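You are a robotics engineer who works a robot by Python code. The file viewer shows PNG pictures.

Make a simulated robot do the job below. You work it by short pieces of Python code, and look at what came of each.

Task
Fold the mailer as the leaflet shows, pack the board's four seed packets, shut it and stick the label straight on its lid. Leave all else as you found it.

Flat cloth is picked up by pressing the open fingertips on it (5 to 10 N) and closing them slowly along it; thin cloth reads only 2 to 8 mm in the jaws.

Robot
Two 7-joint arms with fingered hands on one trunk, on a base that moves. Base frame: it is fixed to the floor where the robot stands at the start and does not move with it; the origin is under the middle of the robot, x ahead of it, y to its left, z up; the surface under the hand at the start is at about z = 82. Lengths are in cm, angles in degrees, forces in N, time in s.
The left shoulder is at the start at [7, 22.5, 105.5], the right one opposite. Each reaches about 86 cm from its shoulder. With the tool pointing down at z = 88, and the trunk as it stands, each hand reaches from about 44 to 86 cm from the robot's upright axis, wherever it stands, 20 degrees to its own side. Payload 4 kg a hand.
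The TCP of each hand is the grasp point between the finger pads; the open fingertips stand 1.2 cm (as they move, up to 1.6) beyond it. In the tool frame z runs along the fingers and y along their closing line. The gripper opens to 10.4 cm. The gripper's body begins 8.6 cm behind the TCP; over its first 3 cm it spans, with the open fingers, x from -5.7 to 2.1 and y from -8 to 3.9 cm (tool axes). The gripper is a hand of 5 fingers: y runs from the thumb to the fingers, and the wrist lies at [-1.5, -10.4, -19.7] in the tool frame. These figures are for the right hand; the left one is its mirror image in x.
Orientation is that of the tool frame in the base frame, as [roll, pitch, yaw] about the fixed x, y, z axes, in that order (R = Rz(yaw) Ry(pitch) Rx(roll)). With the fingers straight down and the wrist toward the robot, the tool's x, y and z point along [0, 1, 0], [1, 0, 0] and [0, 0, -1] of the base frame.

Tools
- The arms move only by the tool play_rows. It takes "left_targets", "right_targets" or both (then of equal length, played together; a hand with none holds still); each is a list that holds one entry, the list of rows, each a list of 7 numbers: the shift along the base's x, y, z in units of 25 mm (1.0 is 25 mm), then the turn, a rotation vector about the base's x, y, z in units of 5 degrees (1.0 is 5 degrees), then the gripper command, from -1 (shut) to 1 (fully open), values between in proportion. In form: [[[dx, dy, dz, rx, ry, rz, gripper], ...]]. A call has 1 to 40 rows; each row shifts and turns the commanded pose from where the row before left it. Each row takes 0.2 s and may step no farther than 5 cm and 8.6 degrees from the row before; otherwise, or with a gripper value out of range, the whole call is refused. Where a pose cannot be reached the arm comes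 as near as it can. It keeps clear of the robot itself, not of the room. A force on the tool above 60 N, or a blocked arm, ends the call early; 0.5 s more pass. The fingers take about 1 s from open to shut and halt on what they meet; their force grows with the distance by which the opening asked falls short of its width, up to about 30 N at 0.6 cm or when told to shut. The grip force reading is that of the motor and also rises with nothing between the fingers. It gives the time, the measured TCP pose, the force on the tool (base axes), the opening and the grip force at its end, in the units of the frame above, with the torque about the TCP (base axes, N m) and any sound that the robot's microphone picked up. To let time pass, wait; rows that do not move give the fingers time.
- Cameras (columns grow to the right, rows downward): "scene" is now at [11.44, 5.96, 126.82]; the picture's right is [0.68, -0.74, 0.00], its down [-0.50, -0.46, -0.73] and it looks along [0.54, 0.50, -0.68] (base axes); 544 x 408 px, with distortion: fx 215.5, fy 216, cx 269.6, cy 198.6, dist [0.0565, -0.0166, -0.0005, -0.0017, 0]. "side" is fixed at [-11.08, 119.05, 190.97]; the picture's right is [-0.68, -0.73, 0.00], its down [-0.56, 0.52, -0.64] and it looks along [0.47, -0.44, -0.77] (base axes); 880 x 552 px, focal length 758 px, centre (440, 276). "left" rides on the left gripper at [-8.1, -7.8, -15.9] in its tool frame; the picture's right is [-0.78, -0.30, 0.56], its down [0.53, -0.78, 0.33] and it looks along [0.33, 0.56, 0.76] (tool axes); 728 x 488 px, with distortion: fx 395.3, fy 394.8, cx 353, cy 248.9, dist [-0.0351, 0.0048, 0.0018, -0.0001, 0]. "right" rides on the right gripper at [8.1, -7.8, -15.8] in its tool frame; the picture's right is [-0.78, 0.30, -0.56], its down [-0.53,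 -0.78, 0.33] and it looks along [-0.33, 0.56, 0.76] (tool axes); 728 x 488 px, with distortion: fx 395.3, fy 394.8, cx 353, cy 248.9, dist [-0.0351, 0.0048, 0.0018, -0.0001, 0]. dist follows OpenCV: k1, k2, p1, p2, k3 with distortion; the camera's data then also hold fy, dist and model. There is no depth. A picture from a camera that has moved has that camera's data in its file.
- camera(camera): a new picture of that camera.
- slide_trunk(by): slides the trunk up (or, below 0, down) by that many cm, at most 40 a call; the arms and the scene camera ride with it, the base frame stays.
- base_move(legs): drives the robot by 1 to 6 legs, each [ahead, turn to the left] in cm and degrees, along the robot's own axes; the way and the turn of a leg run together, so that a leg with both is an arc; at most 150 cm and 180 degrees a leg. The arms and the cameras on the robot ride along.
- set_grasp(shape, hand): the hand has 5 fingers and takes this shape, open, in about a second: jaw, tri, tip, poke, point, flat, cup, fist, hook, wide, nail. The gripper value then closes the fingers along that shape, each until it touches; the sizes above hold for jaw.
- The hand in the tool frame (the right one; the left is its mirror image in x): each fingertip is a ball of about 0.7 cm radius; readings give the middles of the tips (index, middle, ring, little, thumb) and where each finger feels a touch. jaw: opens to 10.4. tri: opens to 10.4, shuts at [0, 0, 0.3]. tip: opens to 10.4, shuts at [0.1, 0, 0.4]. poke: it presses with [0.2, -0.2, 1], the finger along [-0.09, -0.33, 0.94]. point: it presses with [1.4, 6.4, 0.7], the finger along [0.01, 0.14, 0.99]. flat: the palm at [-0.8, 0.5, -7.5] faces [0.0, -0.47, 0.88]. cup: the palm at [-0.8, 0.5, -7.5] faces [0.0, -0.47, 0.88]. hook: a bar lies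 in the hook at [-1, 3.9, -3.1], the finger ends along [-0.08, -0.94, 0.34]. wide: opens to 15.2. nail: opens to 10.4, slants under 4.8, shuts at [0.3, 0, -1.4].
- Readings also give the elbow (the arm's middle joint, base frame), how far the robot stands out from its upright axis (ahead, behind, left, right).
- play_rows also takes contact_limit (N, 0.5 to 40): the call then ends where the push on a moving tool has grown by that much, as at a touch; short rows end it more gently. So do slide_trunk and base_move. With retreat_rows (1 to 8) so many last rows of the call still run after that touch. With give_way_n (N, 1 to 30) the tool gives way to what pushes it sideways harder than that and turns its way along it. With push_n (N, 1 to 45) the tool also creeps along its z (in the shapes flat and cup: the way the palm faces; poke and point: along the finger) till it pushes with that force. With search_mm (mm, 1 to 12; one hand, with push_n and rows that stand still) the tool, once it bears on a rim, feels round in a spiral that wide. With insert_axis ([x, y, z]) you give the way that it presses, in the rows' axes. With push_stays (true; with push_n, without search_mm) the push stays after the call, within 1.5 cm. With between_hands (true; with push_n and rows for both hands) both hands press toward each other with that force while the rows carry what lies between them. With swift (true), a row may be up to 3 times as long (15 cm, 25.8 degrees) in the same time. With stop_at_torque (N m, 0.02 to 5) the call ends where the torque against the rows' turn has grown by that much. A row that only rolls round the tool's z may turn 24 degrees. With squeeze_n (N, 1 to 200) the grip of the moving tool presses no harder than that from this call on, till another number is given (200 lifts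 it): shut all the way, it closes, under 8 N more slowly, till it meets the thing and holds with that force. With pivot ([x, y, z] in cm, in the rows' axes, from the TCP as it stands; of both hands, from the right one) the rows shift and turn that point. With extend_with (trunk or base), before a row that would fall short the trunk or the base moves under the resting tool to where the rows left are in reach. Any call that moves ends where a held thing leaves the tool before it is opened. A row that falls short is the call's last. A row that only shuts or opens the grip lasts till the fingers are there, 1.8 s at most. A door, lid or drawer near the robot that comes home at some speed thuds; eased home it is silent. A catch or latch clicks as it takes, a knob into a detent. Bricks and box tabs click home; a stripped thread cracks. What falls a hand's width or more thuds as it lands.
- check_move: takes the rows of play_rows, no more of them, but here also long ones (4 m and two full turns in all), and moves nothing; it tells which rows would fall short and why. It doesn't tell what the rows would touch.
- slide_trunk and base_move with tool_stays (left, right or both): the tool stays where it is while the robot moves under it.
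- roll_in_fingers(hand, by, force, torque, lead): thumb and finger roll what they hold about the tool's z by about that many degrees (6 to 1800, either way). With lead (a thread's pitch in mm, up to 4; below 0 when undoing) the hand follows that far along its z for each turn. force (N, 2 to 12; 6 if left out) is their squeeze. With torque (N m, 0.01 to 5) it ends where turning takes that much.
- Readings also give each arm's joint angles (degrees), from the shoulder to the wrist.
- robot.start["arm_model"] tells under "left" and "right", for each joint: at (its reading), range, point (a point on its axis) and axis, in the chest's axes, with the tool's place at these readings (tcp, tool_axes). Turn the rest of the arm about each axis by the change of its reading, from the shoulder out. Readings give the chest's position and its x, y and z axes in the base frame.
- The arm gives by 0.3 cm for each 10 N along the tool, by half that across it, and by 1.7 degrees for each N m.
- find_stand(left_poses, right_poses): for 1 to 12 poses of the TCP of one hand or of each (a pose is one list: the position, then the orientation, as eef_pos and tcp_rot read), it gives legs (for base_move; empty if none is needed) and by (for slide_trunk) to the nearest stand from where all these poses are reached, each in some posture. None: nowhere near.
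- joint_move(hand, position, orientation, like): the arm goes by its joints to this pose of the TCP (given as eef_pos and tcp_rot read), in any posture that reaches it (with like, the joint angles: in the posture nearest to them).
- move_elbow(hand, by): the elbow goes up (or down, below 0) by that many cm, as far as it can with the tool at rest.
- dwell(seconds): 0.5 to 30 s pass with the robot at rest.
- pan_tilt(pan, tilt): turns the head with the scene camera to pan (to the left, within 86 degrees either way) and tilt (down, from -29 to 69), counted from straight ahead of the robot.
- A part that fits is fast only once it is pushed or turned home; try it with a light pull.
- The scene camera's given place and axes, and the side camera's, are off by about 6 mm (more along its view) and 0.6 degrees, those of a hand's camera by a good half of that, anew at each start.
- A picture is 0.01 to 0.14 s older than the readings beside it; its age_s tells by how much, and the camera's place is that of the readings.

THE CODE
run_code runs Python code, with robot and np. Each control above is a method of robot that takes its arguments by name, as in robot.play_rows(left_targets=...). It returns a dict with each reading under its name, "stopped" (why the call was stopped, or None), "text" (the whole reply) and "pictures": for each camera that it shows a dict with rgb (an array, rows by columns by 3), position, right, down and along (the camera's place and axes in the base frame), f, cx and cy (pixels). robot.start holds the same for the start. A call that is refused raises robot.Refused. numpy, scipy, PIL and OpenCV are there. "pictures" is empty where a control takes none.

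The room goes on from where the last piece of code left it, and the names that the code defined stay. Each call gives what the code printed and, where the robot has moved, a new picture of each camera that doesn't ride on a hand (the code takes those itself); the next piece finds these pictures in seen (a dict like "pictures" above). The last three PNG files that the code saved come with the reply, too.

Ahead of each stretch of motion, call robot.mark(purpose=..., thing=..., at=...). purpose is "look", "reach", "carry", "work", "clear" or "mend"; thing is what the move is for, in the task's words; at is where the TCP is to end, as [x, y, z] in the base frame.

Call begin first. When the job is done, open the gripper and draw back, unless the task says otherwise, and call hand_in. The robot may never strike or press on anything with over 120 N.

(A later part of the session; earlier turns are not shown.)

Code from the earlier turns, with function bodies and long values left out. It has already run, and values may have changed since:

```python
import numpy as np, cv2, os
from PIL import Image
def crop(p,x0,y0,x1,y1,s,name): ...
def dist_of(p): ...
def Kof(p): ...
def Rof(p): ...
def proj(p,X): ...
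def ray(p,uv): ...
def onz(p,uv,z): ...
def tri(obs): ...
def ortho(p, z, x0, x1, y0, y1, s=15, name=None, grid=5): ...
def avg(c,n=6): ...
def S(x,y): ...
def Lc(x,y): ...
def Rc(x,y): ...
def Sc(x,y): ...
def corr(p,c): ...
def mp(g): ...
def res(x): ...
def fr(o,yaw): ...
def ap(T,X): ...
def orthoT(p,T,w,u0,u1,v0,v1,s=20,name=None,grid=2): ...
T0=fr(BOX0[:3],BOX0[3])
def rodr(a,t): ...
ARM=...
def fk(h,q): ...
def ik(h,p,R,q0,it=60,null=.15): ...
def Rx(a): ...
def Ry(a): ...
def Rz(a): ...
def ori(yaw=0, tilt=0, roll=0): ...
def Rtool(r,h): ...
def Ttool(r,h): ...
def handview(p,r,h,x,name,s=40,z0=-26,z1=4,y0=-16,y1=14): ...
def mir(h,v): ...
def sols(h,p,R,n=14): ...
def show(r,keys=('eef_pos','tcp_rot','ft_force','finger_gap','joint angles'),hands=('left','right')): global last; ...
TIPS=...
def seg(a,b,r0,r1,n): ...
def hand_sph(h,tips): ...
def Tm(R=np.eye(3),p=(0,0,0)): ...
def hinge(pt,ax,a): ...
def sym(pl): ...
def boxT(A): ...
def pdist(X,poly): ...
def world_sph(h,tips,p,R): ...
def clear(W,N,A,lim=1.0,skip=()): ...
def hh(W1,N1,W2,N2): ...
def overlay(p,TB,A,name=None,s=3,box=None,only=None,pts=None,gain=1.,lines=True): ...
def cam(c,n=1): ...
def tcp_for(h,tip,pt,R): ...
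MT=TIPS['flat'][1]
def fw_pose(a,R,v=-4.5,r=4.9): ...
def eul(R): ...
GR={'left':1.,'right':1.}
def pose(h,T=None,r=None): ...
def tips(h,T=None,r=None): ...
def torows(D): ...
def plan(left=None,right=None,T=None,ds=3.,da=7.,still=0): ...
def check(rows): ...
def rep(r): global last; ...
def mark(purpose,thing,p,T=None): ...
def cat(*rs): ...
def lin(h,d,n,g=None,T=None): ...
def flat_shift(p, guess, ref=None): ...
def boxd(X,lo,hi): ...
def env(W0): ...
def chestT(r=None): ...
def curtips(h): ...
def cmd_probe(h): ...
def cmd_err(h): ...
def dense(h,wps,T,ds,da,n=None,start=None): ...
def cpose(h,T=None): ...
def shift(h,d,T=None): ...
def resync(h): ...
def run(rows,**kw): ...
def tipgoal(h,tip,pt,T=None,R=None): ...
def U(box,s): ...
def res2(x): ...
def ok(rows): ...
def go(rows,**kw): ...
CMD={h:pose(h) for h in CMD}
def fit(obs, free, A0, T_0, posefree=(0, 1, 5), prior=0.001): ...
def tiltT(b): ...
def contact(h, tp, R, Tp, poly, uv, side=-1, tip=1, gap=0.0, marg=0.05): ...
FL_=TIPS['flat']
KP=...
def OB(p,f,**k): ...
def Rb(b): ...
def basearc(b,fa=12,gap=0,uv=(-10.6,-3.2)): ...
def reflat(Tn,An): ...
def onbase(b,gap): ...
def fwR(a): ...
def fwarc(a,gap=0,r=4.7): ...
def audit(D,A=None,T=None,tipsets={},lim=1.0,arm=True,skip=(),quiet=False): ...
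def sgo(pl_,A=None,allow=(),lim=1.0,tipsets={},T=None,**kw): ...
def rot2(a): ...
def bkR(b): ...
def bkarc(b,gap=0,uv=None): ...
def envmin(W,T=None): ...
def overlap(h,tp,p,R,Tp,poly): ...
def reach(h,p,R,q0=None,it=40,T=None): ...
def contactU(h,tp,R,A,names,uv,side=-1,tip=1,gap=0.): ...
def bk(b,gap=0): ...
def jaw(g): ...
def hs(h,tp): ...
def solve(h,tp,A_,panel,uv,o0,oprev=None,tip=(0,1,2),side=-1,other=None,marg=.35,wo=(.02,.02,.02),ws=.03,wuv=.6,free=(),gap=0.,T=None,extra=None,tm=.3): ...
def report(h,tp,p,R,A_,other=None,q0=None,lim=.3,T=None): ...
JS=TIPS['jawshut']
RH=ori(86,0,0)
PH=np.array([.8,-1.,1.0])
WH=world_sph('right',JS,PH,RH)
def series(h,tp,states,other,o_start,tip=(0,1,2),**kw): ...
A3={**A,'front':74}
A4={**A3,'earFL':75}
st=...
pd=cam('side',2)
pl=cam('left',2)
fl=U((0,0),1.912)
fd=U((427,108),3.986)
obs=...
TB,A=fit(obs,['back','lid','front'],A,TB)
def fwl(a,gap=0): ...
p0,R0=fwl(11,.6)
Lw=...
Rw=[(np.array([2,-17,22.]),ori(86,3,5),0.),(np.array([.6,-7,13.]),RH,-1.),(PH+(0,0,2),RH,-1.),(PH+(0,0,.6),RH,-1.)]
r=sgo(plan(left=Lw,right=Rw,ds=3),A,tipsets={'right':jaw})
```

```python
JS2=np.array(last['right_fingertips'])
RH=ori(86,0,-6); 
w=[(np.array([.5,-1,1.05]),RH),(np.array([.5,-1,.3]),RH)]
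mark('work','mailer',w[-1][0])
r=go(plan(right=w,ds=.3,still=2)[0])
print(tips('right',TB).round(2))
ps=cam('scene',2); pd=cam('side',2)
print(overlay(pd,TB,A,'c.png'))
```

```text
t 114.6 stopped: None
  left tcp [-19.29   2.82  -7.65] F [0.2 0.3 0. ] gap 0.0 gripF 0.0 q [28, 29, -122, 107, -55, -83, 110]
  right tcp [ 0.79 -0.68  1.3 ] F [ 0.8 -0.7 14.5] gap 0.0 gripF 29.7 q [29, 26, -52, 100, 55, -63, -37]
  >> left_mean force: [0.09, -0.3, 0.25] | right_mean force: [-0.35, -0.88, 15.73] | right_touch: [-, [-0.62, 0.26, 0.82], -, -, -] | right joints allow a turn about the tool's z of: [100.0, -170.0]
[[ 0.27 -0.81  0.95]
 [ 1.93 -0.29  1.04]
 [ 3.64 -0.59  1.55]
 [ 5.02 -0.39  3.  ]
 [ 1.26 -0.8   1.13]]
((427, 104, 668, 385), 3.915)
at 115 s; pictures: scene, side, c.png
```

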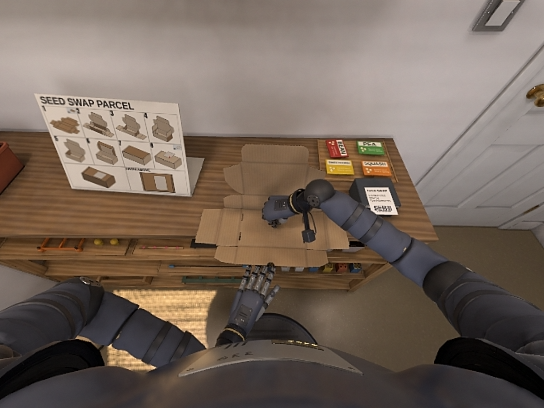

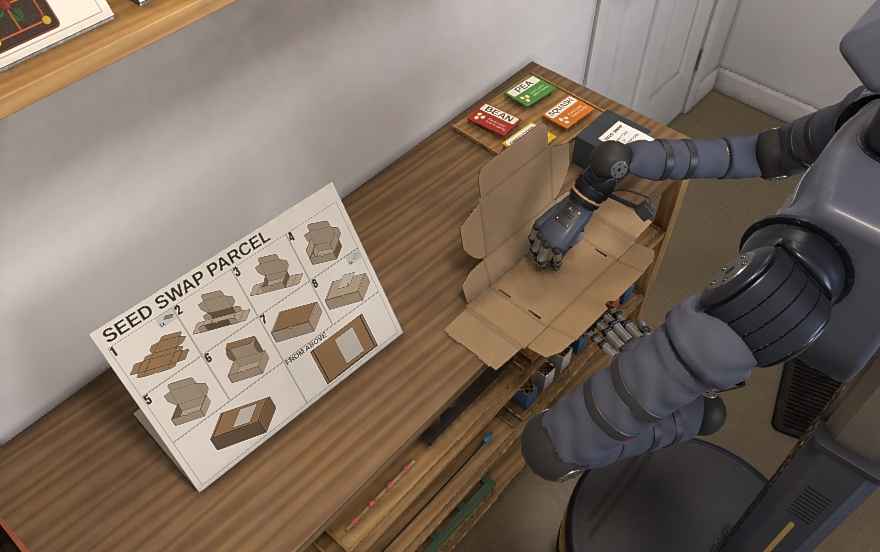

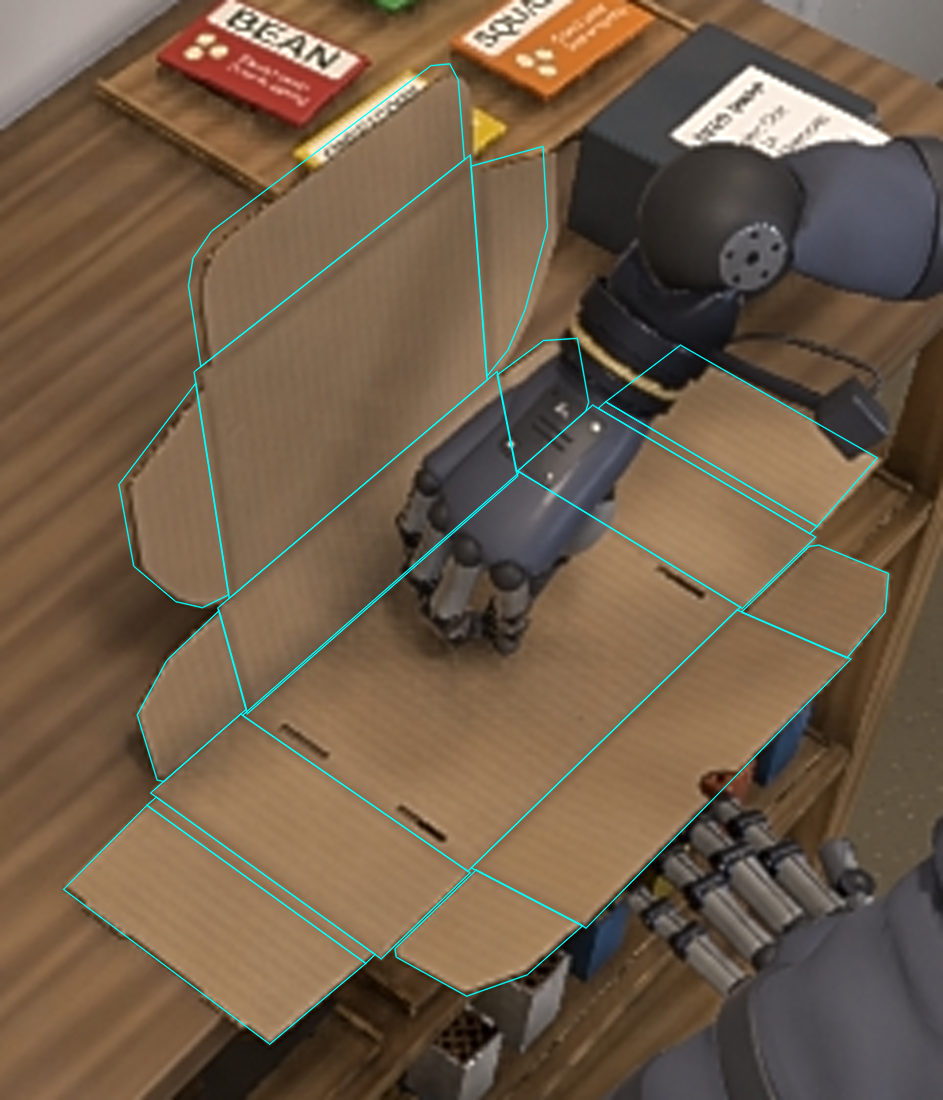

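```python
mark('work','mailer',fwl(80)[0])
r=run(lin('right',(0,0,-.25),1))
Lw=[fwl(a) for a in range(11,85,10)]
r=sgo(plan(left=Lw,ds=.7,still=3),None,allow=())
print(tips('left',TB).round(1)[:3],tips('right',TB).round(2)[:2])
A2={**A,'front':75}
ps=cam('scene',2); pd=cam('side',2); pr_=cam('right',2)
print(overlay(pd,TB,A2,'c.png'),overlay(pr_,TB,A2,'a.png'))
```

```text
t 115.1 stopped: None
  left tcp [-19.34   2.82  -7.61] F [-0.9  0.4 -1. ] gap 0.0 gripF 0.0 q [28, 29, -122, 107, -55, -83, 110]
  right tcp [ 0.81 -0.66  1.29] F [-0.4 -1.  20.7] gap 0.0 gripF 30.0 q [29, 26, -52, 100, 55, -62, -37]
  >> right_touch: [-, [-0.78, 0.28, 0.73], -, -, -] | right joints allow a turn about the tool's z of: [100.0, -170.0]
rows 10 {}
t 118.1 stopped: None
  left tcp [-17.23   3.02  -1.21] F [-4.8  0.4 -1.5] gap 0.0 gripF 0.1 q [36, 33, -118, 124, -40, -83, 98]
  right tcp [ 0.76 -0.78  1.17] F [ 1.1 -0.9 19.8] gap 0.0 gripF 29.7 q [29, 26, -52, 100, 55, -62, -37]
  >> left_mean force: [-4.14, -0.08, -2.29] | left_touch: [-, [1.38, 11.61, -2.15], -, -, -] | right_mean force: [1.4, -0.68, 20.12] | right_touch: [-, [-0.71, 0.16, 0.74], -, -, -] | left joints allow a turn about the tool's z of: [110.0, -120.0]
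[[-10.   -1.    4.5]
 [ -8.2   0.6   4.7]
 [ -8.2   3.2   4.8]] [[ 0.26 -0.88  0.88]
 [ 1.93 -0.48  0.92]]
((427, 104, 665, 385), 3.915) ((0, 0, 728, 488), 1.786)
at 118 s; pictures: scene, side, c.png, a.png
```

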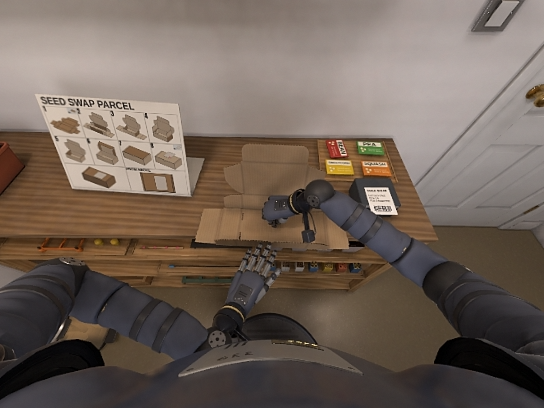

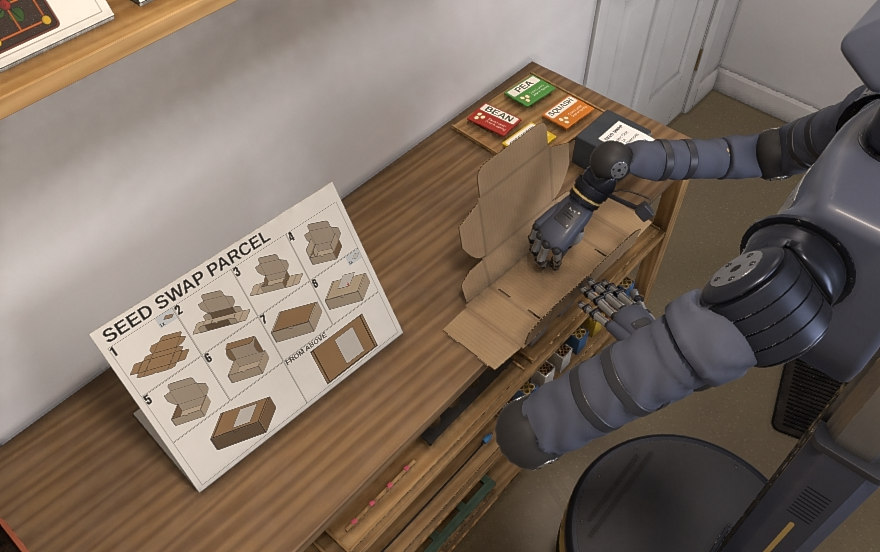

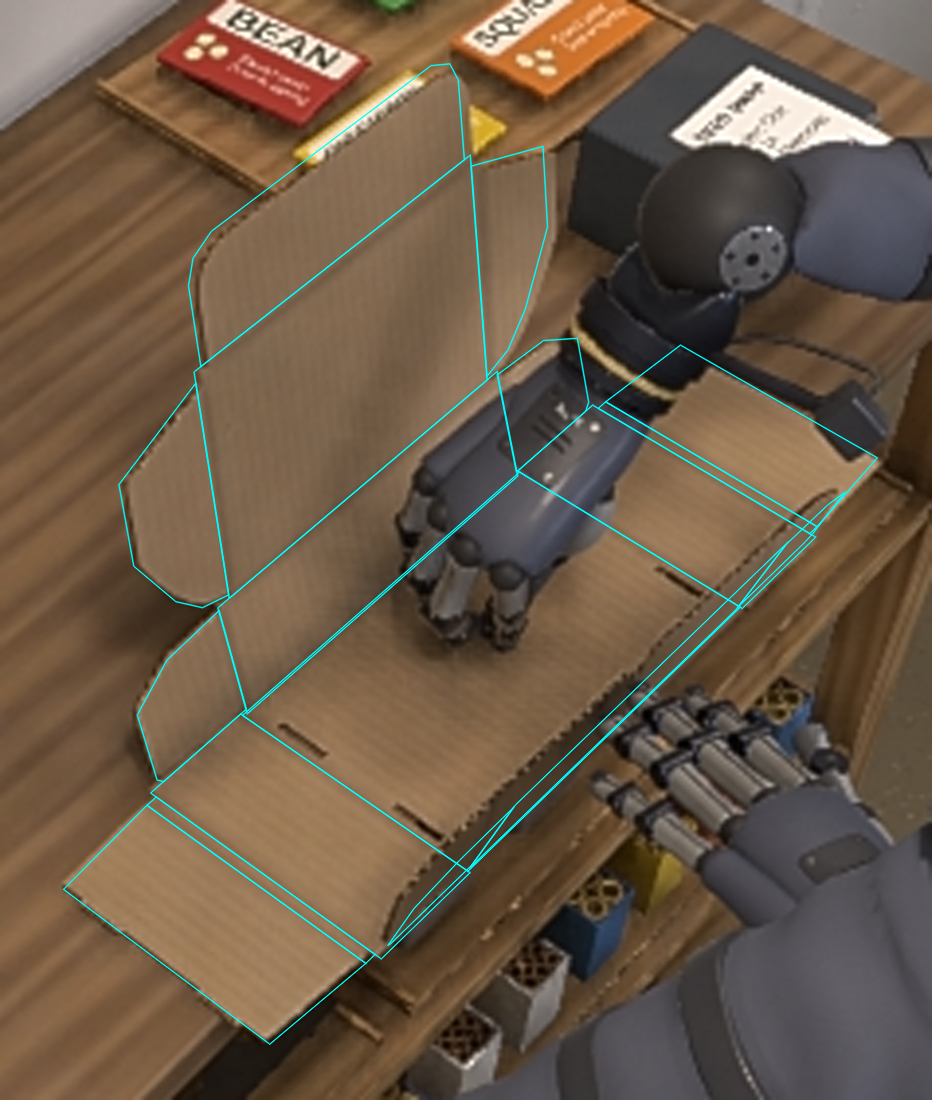

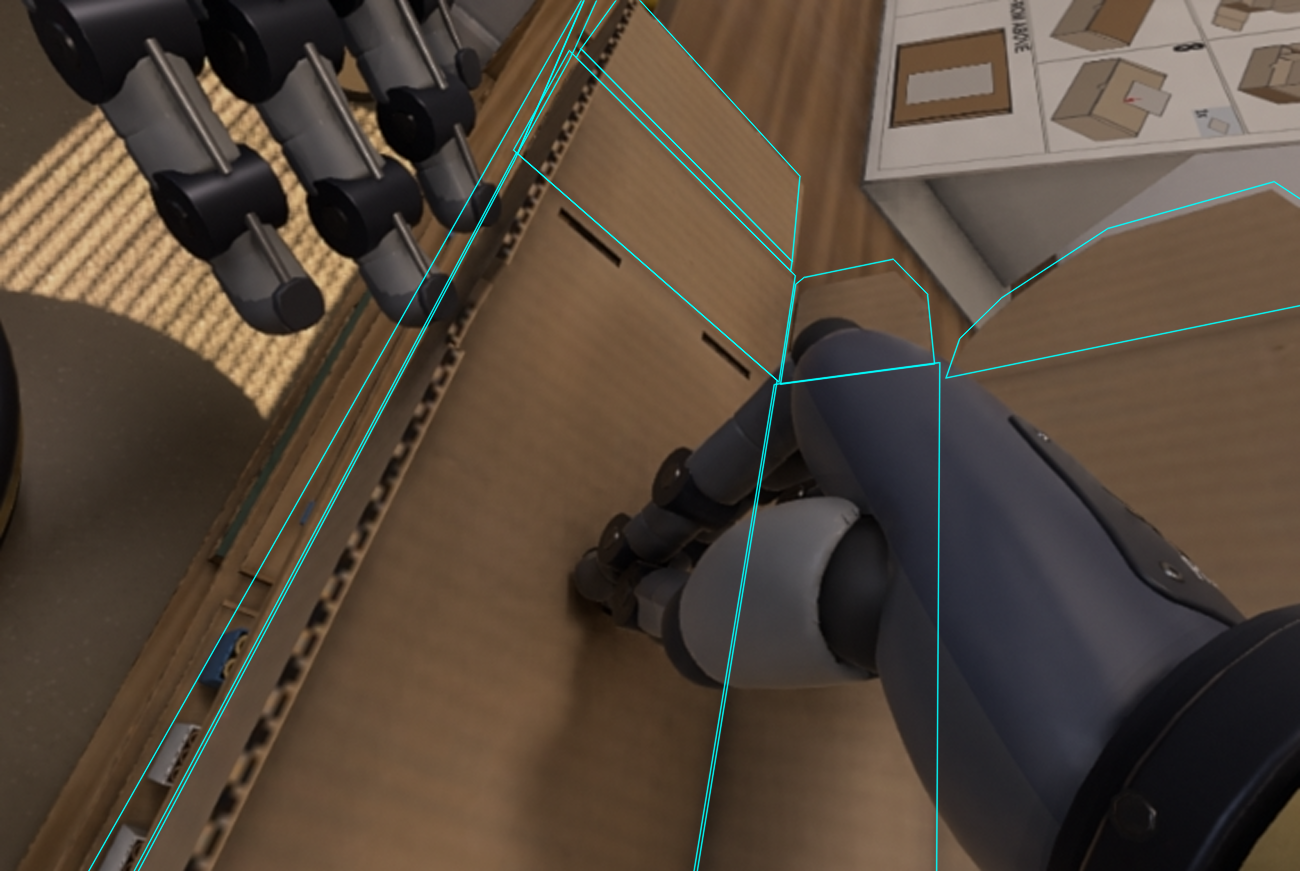

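```python
A['front']=85
ps=cam('side',3); pc=cam('scene',3); pl=cam('left'); pr=cam('right')
print(overlay(ps,TB,A,'a.png'))
print(overlay(pc,TB,A,'b.png'))
Image.fromarray(np.hstack([pl['rgb'],pr['rgb']])).save('c.png')
print(list(KP.keys()))
print(TIPS if isinstance(TIPS,dict) and len(str(TIPS))<2000 else list(TIPS.keys()))
print(FL_,JS,JS2,MT)
```

```text
((427, 104, 665, 385), 3.915)
((179, 127, 364, 264), 6)
['slotLB', 'slotLF', 'slotRB', 'slotRF', 'cLB', 'cLF', 'cRB', 'cRF', 'innerLF', 'innerLB', 'innerRF', 'innerRB', 'dustL', 'dustR', 'dustL2', 'dustR2', 'earFL', 'earFR', 'earBL', 'earBR', 'notchL', 'notchR', 'fwL', 'fwR', 'bwL', 'bwR', 'lidL', 'lidR', 'sideLF', 'sideLB', 'sideRF', 'sideRB']
{'flat': array([[ 1.1 ,  9.27, -1.98],
       [-1.01, 10.56, -1.86],
       [-3.26,  9.76, -2.33],
       [-5.47,  7.28, -3.31],
       [ 4.02,  5.77, -4.69]]), 'jaw': array([[ 0.6 ,  5.8 ,  0.3 ],
       [-1.1 ,  5.9 ,  0.4 ],
       [-2.8 ,  6.  ,  0.  ],
       [-4.3 ,  5.7 , -1.9 ],
       [ 0.  , -5.95,  0.2 ]]), 'jawshut': array([[ 0.6,  0.7,  0.4],
       [-1.1,  0.7,  0.4],
       [-2.7,  0.8,  0. ],
       [-4.2,  1. , -1.2],
       [ 0. , -0.8,  0.3]])}
[[ 1.1   9.27 -1.98]
 [-1.01 10.56 -1.86]
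 [-3.26  9.76 -2.33]
 [-5.47  7.28 -3.31]
 [ 4.02  5.77 -4.69]] [[ 0.6  0.7  0.4]
 [-1.1  0.7  0.4]
 [-2.7  0.8  0. ]
 [-4.2  1.  -1.2]
 [ 0.  -0.8  0.3]] [[ 0.58 -0.11  0.24]
 [-1.11  0.53  0.49]
 [-2.84  0.31  0.07]
 [-4.36  0.62 -1.21]
 [-0.29 -0.11  0.15]] [-1.01 10.56 -1.86]
at 118 s; pictures: a.png, b.png, c.png
```

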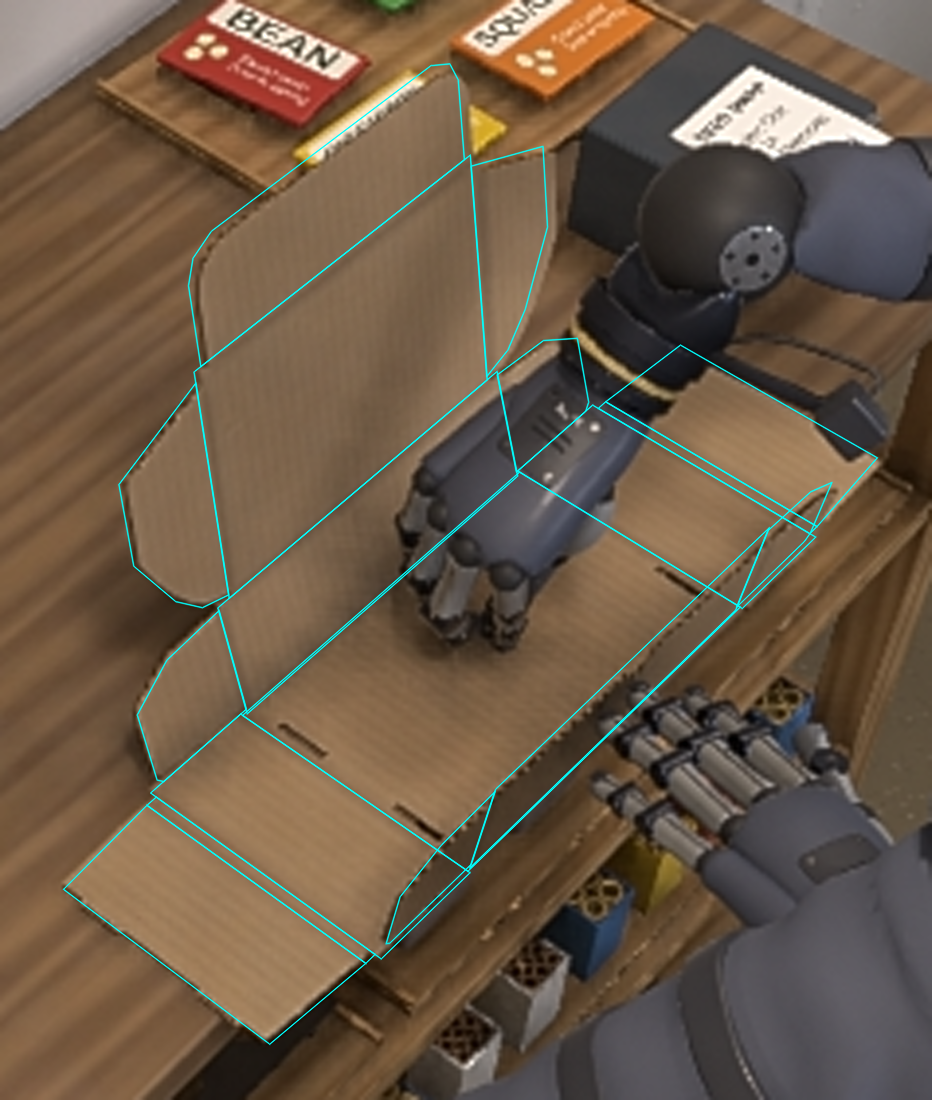

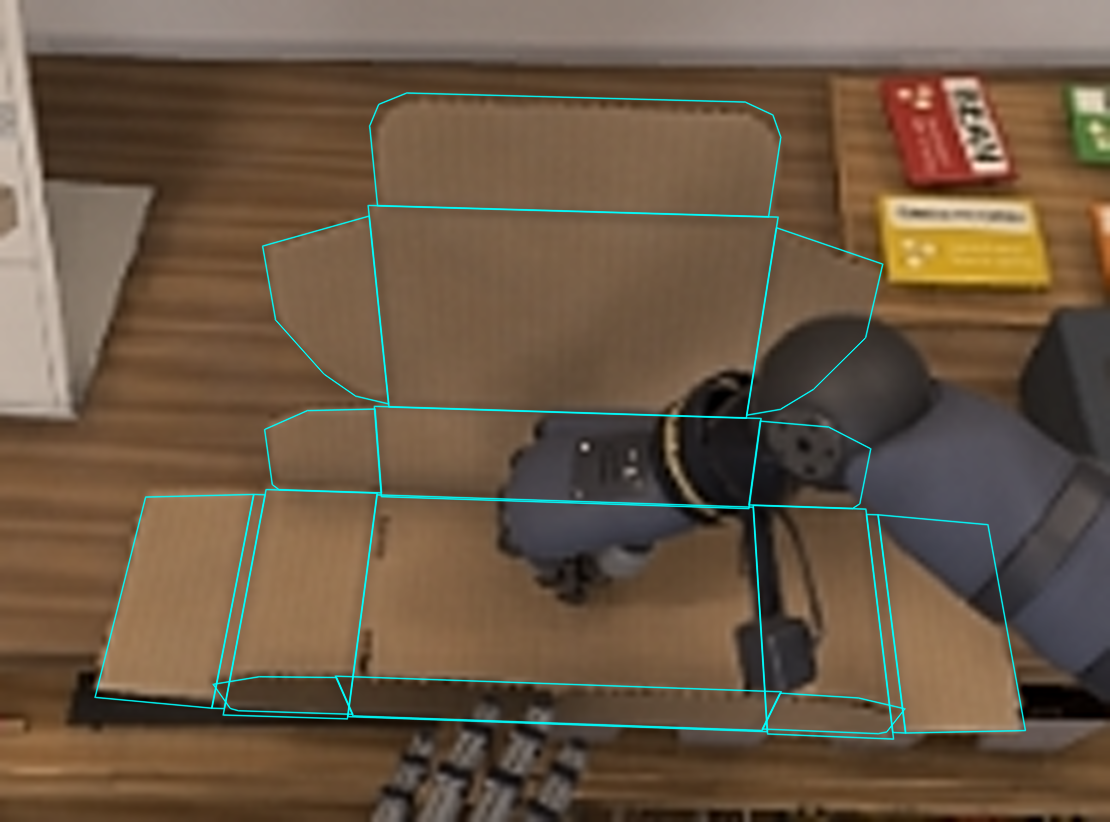

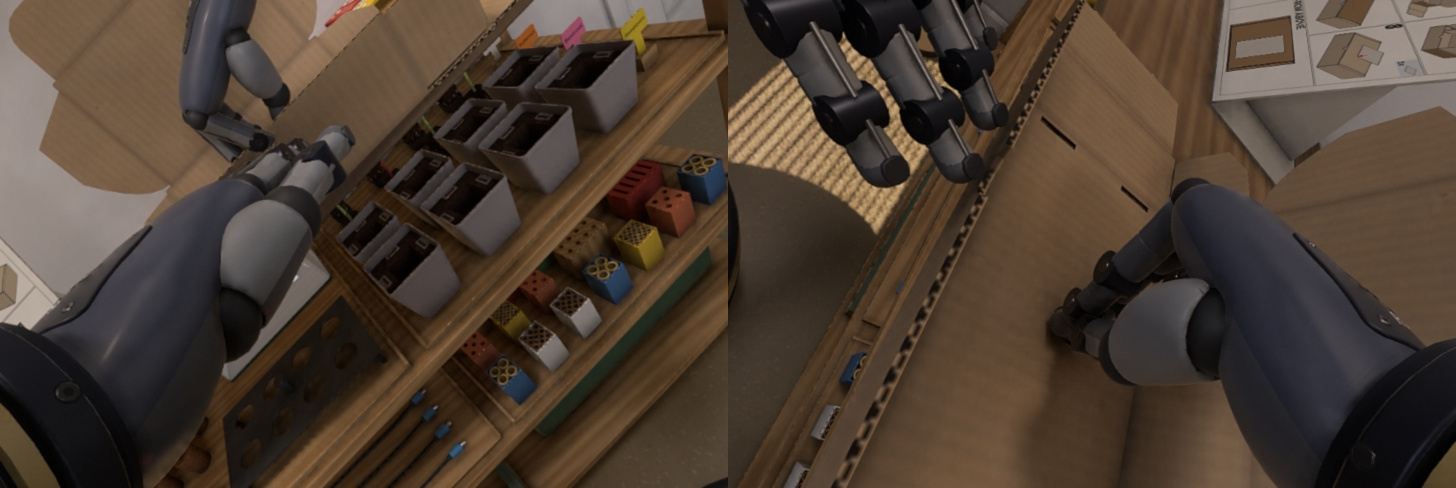

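```python
Wr=world_sph('right',JS2,*pose('right',TB))
for a in (100,110,120,125,130,135,140):
    p,R=fwl(a); A_=dict(A,front=a)
    print(a,clear(*Wr,A_,1.5,skip=('base',)),end=''); report('left',FL_,p,R,A_,Wr)
```

```text
100 {}   tcp [-16.1   3.2  -0.1] {'front': (-0.05, 'middle')} {} hh 4.8 [12, 37, -85, 127, -34, -70, 73] 
110 {}   tcp [-15.6   3.3   0.6] {'front': (-0.05, 'middle')} {} hh 4.0 [15, 37, -85, 129, -25, -74, 70] 
120 {}   tcp [-15.1   3.4   1.2] {'front': (-0.05, 'middle')} {} hh 3.2 [20, 36, -85, 130, -16, -78, 68] 
125 {'front': (1.39, 'thumb')}   tcp [-14.8   3.4   1.5] {'front': (-0.05, 'middle')} {} hh 2.9 [23, 35, -85, 131, -11, -80, 68] 
130 {'front': (1.16, 'thumb')}   tcp [-14.5   3.4   1.7] {'front': (-0.05, 'middle')} {} hh 2.6 [26, 35, -86, 131, -7, -82, 68] 
135 {'front': (0.94, 'index')}   tcp [-14.2   3.5   2. ] {'front': (-0.05, 'middle')} {} hh 2.3 [29, 34, -86, 130, -2, -83, 68] 
140 {'front': (0.65, 'index')}   tcp [-14.    3.5   2.1] {'front': (-0.05, 'middle')} {} hh 2.0 [32, 33, -86, 130, 2, -84, 69]
at 118 s; pictures: none, as the robot has not moved
```

```python
print(ARM['left']['rng'].tolist(), ARM['right']['rng'].tolist())
mark('work','mailer front wall',fwl(135)[0])
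r=sgo(plan(left=[fwl(a) for a in (95,105,115,125,135)],ds=1.2,da=4),None,contact_limit=8)
pc=cam('scene',2); ps=cam('side',2); A['front']=135
print(overlay(ps,TB,A,'a.png')); print(overlay(pc,TB,A,'b.png'))
```

```text
[[-66.0, 170.0], [-23.0, 147.0], [-147.0, 147.0], [2.0, 144.0], [-164.0, 164.0], [-115.0, 115.0], [-172.0, 172.0]] [[-66.0, 170.0], [-23.0, 147.0], [-147.0, 147.0], [2.0, 144.0], [-164.0, 164.0], [-115.0, 115.0], [-172.0, 172.0]]
rows 6 {'hands': (2.1, "('ring', 'index')", 6)}
t 120.3 stopped: None
  left tcp [-14.53   3.52   2.19] F [-4.4 -1.1 -0.8] gap 0.0 gripF 0.0 q [48, 33, -106, 131, 1, -83, 86]
  right tcp [ 0.75 -0.78  1.17] F [ 1.2 -1.  18.9] gap 0.0 gripF 29.7 q [29, 26, -52, 100, 55, -62, -37]
  >> left_touch: [-, [1.46, 11.39, -1.88], -, -, -] | left joints allow a turn about the tool's z of: [80.0, -40.0]
((427, 104, 665, 385), 3.915)
((179, 126, 364, 264), 6)
at 120 s; pictures: scene, side, a.png, b.png
```

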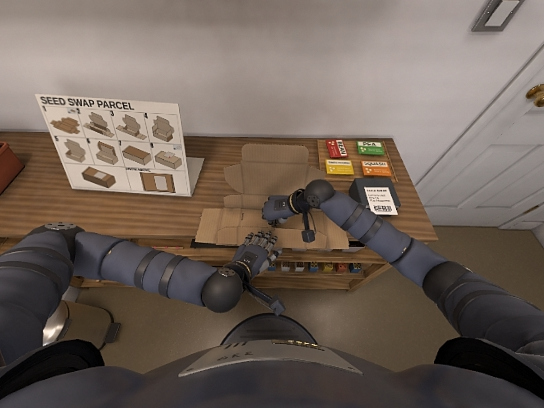

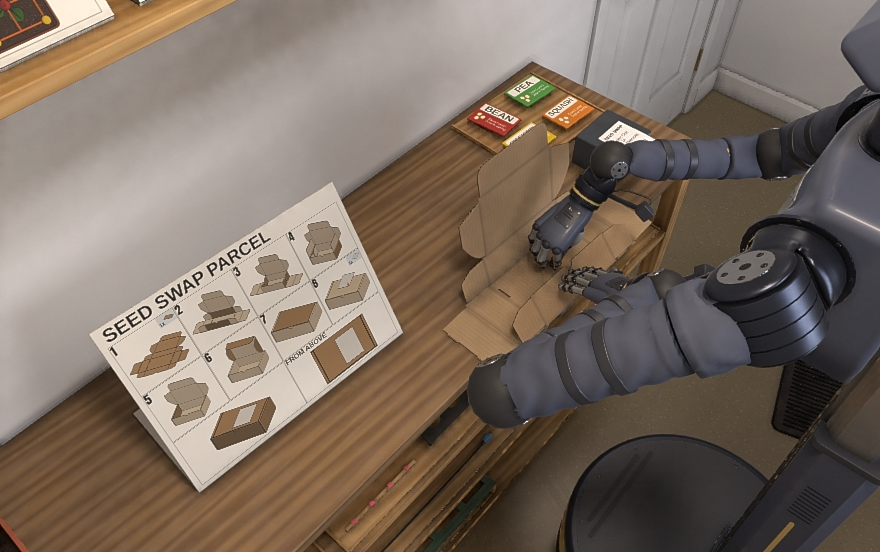

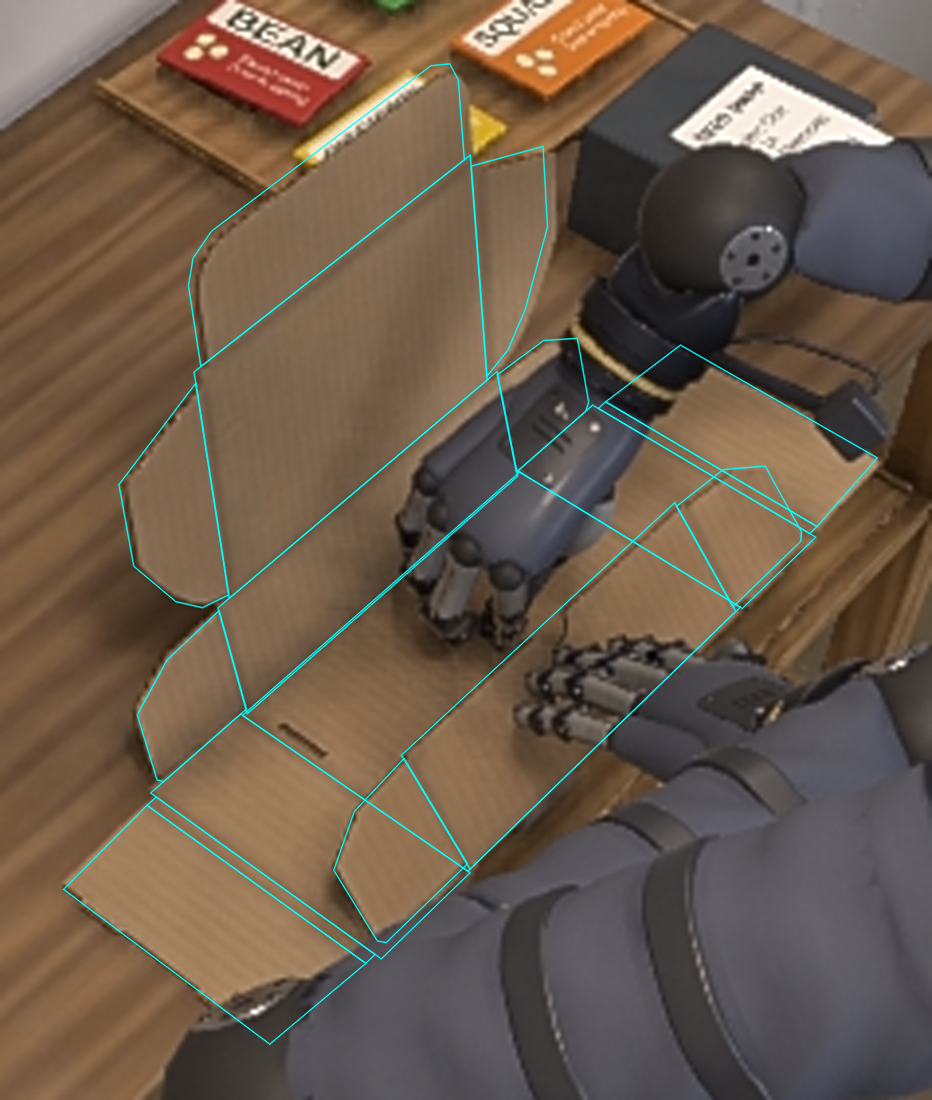

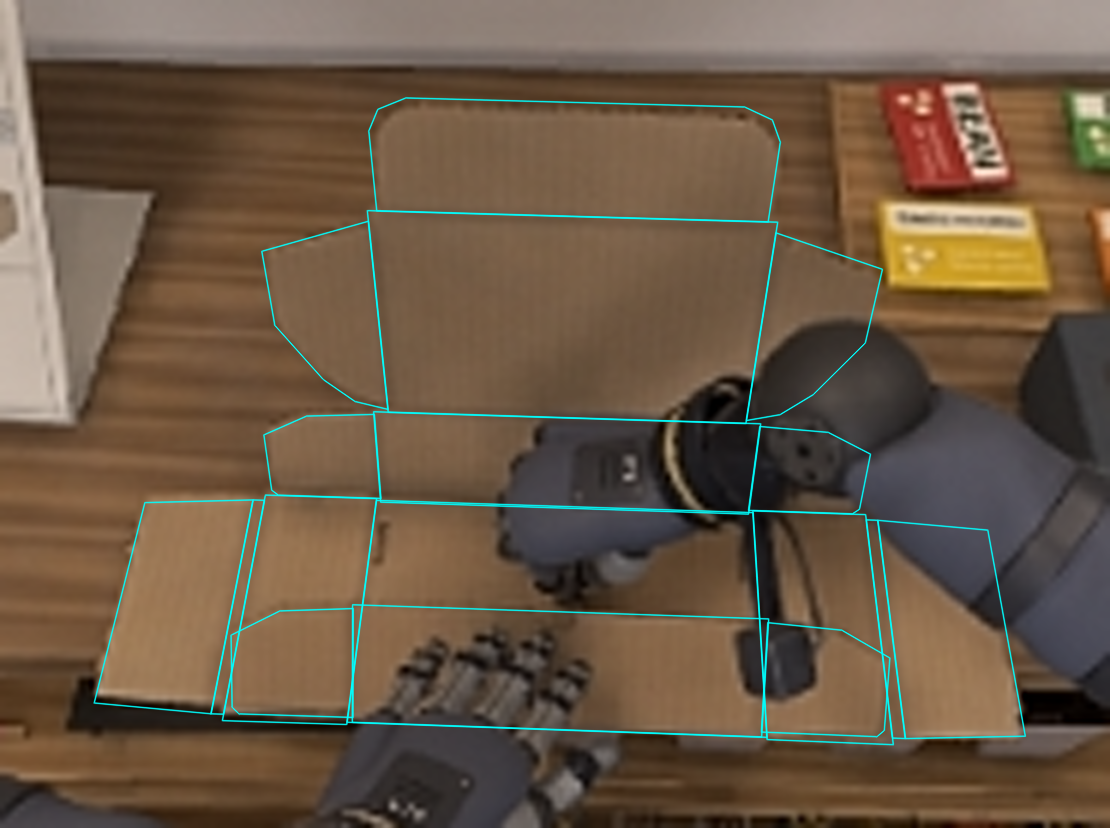

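```python
A['front']=70
Wr=world_sph('right',JS2,*pose('right',TB))
st=[(dict(A,front=f,earFL=e),'earFL',(-9.2,15.2),o) for f,e,o in [(70,0,(-12,-28,8)),(80,20,(-22,-26,6)),(80,45,(-35,-24,4)),(76,70,(-45,-22,2)),(72,95,(-52,-20,1)),(68,115,(-57,-19,1)),(66,135,(-60,-18,1))]]
eFL=series('left',FL_,st,Wr,(-12,-28,8))
```

```text
{'earFL': 0} ori [-12. -24.   8.] cost 0.02   tcp [-18.7  14.4   3.7] {'earFL': (-0.11, 'ring')} {} hh 11.9 [44, 45, -91, 137, 29, -96, 77] 
{'earFL': 20} ori [-15. -24.   7.] cost 0.02   tcp [-16.6  16.4   4.9] {'earFL': (-0.05, 'middle')} {} hh 11.2 [45, 49, -85, 137, 34, -93, 68] 
{'earFL': 45} ori [-21. -24.   6.] cost 0.06   tcp [-13.8  17.6   5.2] {'earFL': (-0.05, 'middle')} {} hh 10.1 [45, 52, -81, 134, 38, -87, 56] 
{'earFL': 70} ori [-29. -24.   3.] cost 0.09   tcp [-11.1  18.1   5.6] {'earFL': (-0.05, 'index')} {} hh 8.9 [47, 53, -78, 129, 45, -81, 43] 
{'earFL': 95} ori [-36. -23.   3.] cost 0.08   tcp [-9.9 17.1  5.6] {'earFL': (-0.05, 'index')} {} hh 7.6 [47, 52, -77, 127, 47, -78, 35] 
{'earFL': 115} ori [-42. -22.   2.] cost 0.06   tcp [-9.6 16.3  5.6] {'earFL': (-0.05, 'index')} {} hh 6.2 [46, 51, -76, 126, 47, -76, 29] 
{'earFL': 135} ori [-48. -21.   2.] cost 0.04   tcp [-9.7 15.4  5.2] {'earFL': (-0.05, 'index')} {} hh 5.1 [45, 50, -75, 126, 47, -75, 23]
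at 120 s; pictures: none, as the robot has not moved
```

```python
A['back']=71
st=[(dict(A,earFL=70,back=f,earBL=e),'earBL',(9.2,15.2),o) for f,e,o in [(71,0,(-104,-17,-8)),(79,20,(-104,-17,-8)),(79,45,(-104,-15,-4)),(76,70,(-102,-13,2)),(72,95,(-100,-11,6)),(68,115,(-99,-9,10)),(66,135,(-98,-7,14))]]
eBL=series('left',FL_,st,Wr,(-104,-17,-8))
for (p,R),s in zip(eBL,st): print((FL_*[-1,1,1]@R.T+p).round(1).tolist())
```

```text
{'earBL': 0} ori [-99. -17. -12.] cost 0.11   tcp [11.1 24.5  2.9] {'earBL': (-0.17, 'index')} {'table': 0.9} hh 12.5 [68, 27, -86, 48, 101, -81, -82] 
{'earBL': 20} ori [-101.  -17.  -11.] cost 0.01   tcp [ 9.2 24.2  3.2] {'earBL': (-0.05, 'index')} {'table': 1.2} hh 11.3 [62, 31, -75, 58, 91, -84, -78] 
{'earBL': 45} ori [-102.  -16.   -9.] cost 0.01   tcp [ 7.  23.9  3.7] {'earBL': (-0.05, 'index')} {} hh 9.9 [59, 36, -71, 69, 89, -84, -74] 
{'earBL': 70} ori [-102.  -15.   -5.] cost 0.02   tcp [ 4.6 23.4  4.4] {'earBL': (-0.05, 'middle')} {} hh 8.7 [55, 41, -69, 81, 88, -81, -70] 
{'earBL': 95} ori [-101.  -14.   -2.] cost 0.02   tcp [ 3.  21.4  4.3] {'earBL': (-0.05, 'middle')} {} hh 6.5 [52, 44, -67, 89, 85, -76, -66] 
{'earBL': 115} ori [-101.  -12.    2.] cost 0.02   tcp [ 2.2 19.7  3.8] {'earBL': (-0.05, 'ring')} {} hh 4.9 [49, 44, -66, 93, 83, -72, -64] 
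{'earBL': 135} ori [-105.   -6.   17.] cost 0.22   tcp [ 4.6 18.5  1.6] {'earBL': (-0.01, 'ring')} {} hh 4.1 [39, 46, -59, 93, 83, -59, -82] 
[[8.3, 15.4, 2.3], [10.1, 13.9, 1.4], [12.5, 14.2, 1.6], [15.3, 15.8, 2.8], [6.7, 18.3, 6.5]]
[[6.3, 15.2, 2.6], [8.0, 13.6, 1.7], [10.4, 13.8, 2.0], [13.2, 15.4, 3.2], [4.6, 18.1, 6.7]]
[[3.9, 14.9, 3.2], [5.6, 13.3, 2.4], [8.0, 13.5, 2.7], [10.8, 15.0, 4.0], [2.1, 17.9, 7.2]]
[[1.5, 14.4, 4.0], [3.3, 12.8, 3.3], [5.7, 13.0, 3.8], [8.4, 14.6, 5.2], [-0.5, 17.5, 7.8]]
[[0.0, 12.4, 4.0], [1.8, 10.8, 3.5], [4.2, 11.0, 4.1], [6.8, 12.6, 5.6], [-2.2, 15.6, 7.6]]
[[-0.6, 10.6, 3.7], [1.3, 9.0, 3.3], [3.6, 9.3, 4.0], [6.1, 11.1, 5.6], [-3.0, 14.0, 7.0]]
[[0.8, 9.7, 2.1], [2.4, 7.9, 2.5], [4.6, 8.1, 3.7], [6.9, 9.9, 5.6], [-1.9, 13.8, 4.2]]
at 120 s; pictures: none, as the robot has not moved
```

```python
R1=ori(-17,-10,3); p1=contactU('left',FL_,R1,{'front':66},['front'],(-11.0,3.5),gap=.6)[0]
p2=eFL[0][0]+np.array([-1.6,0,-.2]); print(p1,p2)
pl_=plan(left=[(p1,R1),(p2,eFL[0][1])],ds=2.0,da=6)
audit(pl_[1],lambda t:dict(A,front=np.interp(t,[0,.35,1],[135,66,66])),tipsets={'left':FL_,'right':JS2})
mark('reach','mailer front-left ear',p2)
r=sgo(pl_,None)
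pc=cam('scene',2); ps=cam('side',2); pl=cam('left')
print(overlay(ps,TB,A,'a.png')); print(overlay(pc,TB,A,'b.png')); print(overlay(pl,TB,A,'c.png'))
```

```text
[-20.44504985   5.6703285    3.16604995] [-20.32967269  14.43155377   3.45974222]
rows 8 {'left front': (-0.49, 'middle', 1), 'right base': (0.12, 'middle', 0), 'right front': (0.93, 'index', 0), 'hands': (2.3, "('ring', 'index')", 0), 'left earFL': (0.88, 'ring', 6)}
rows 8 {'hands': (2.2, "('middle', 'index')", 0)}
t 122.9 stopped: None
  left tcp [-20.27  14.54   3.46] F [ 0.3  0.5 -0.2] gap 0.0 gripF 0.0 q [49, 44, -100, 139, 28, -94, 83]
  right tcp [ 0.75 -0.78  1.17] F [ 1.6 -1.  19.9] gap 0.0 gripF 29.9 q [29, 26, -52, 100, 55, -62, -37]
  >> left joints allow a turn about the tool's z of: [260.0, -70.0]
((427, 105, 665, 385), 3.929)
((179, 127, 364, 264), 6)
((0, 0, 564, 254), 2.305)
at 123 s; pictures: scene, side, a.png, b.png, c.png
```

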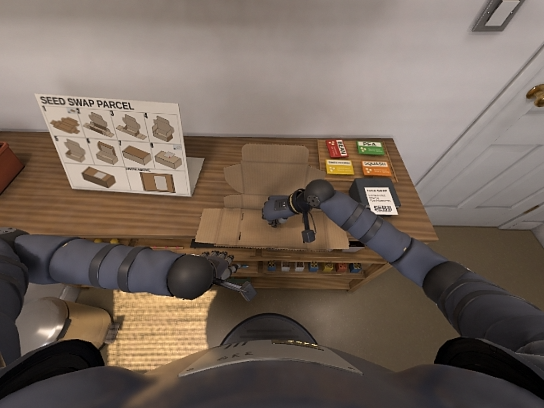

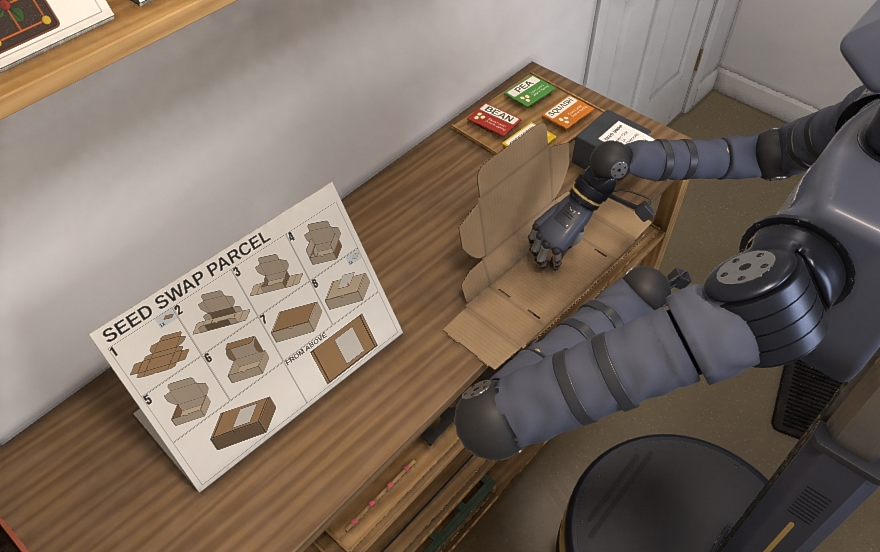

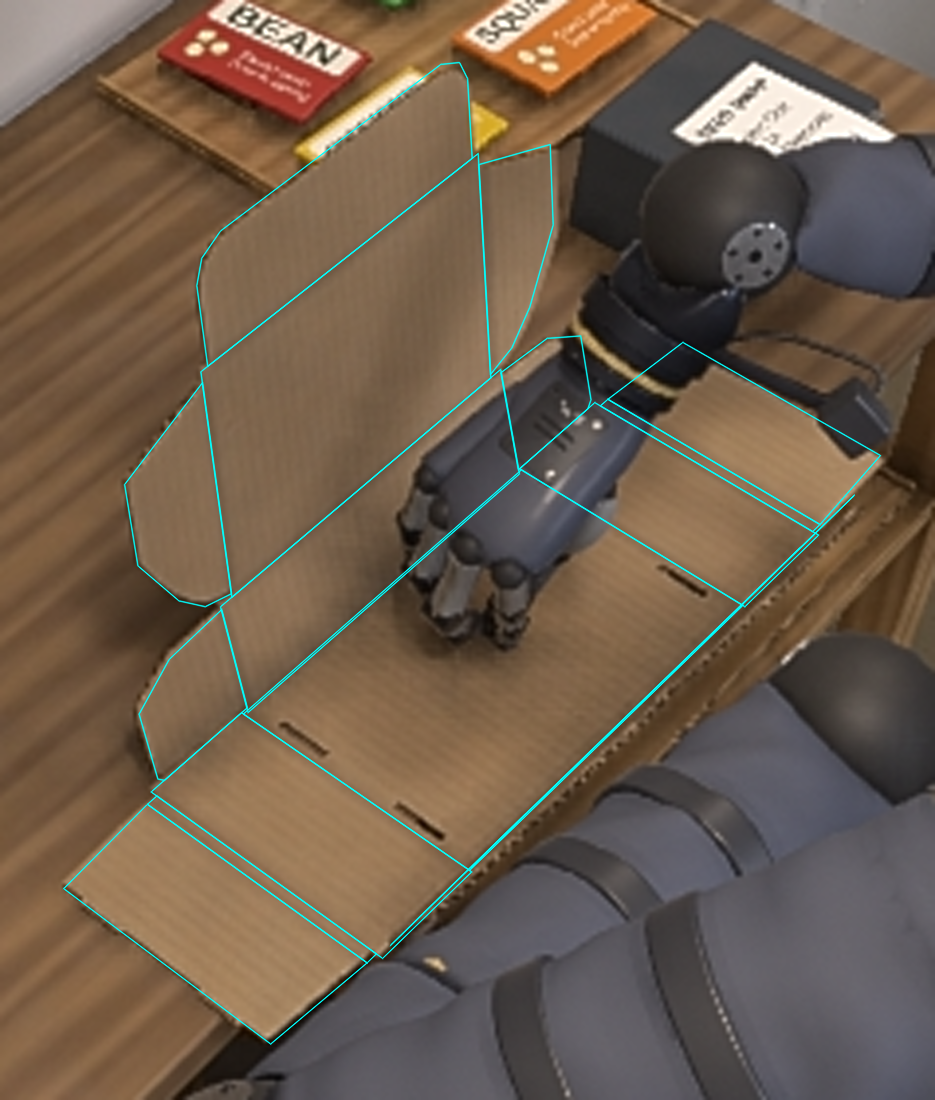

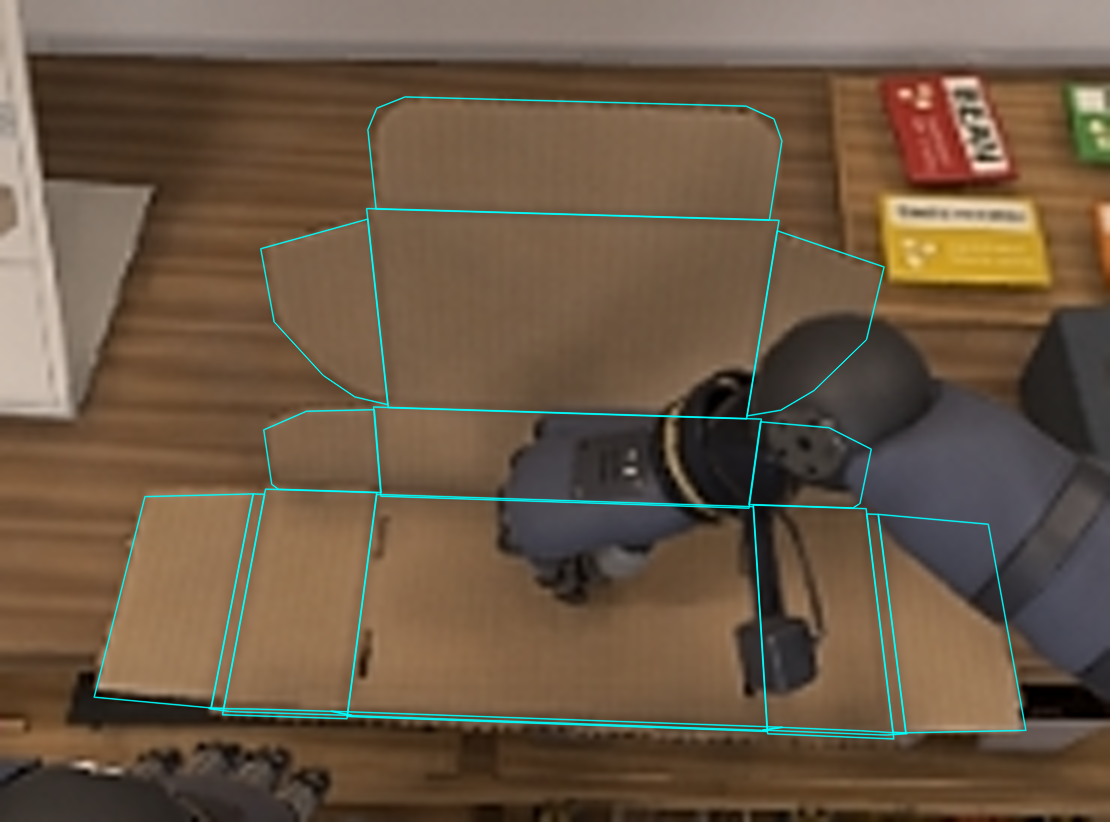

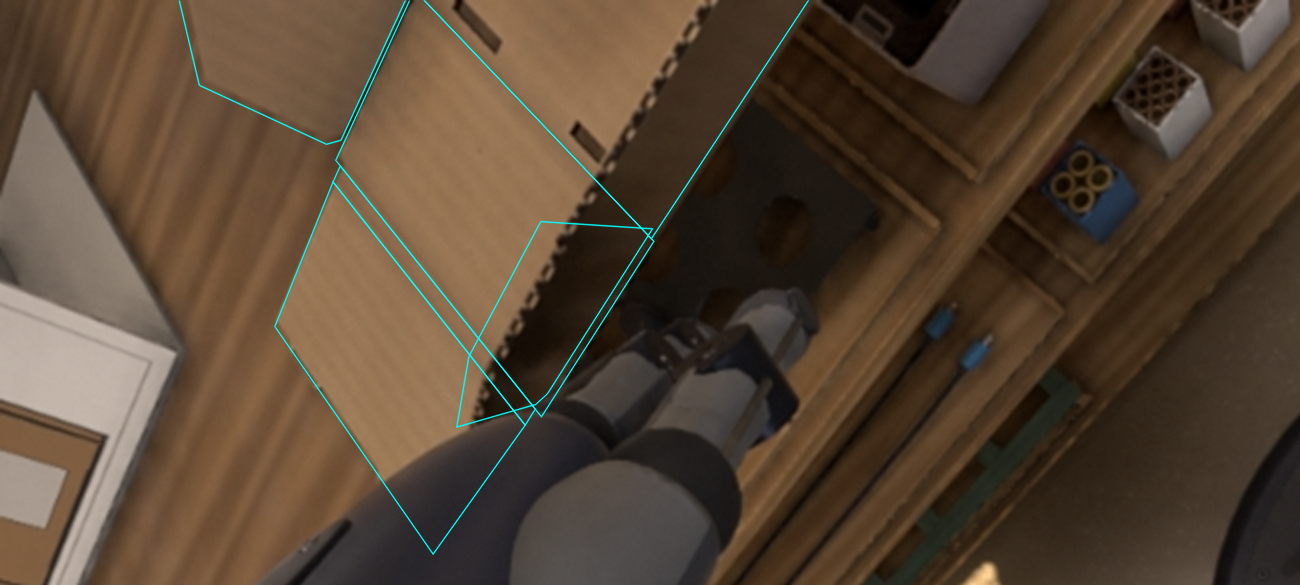

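```python
for a in (58,62):
    overlay(pl,TB,dict(A,front=a),f'f{a}.png',box=(150,0,450,250),s=3.5,gain=1.8)
Image.fromarray(np.hstack([np.array(Image.open(f'f{a}.png')) for a in (58,62)])).resize((1600,667)).save('a.png')
import os; os.remove('f58.png'); os.remove('f62.png')
```

```text
at 123 s; pictures: a.png
```

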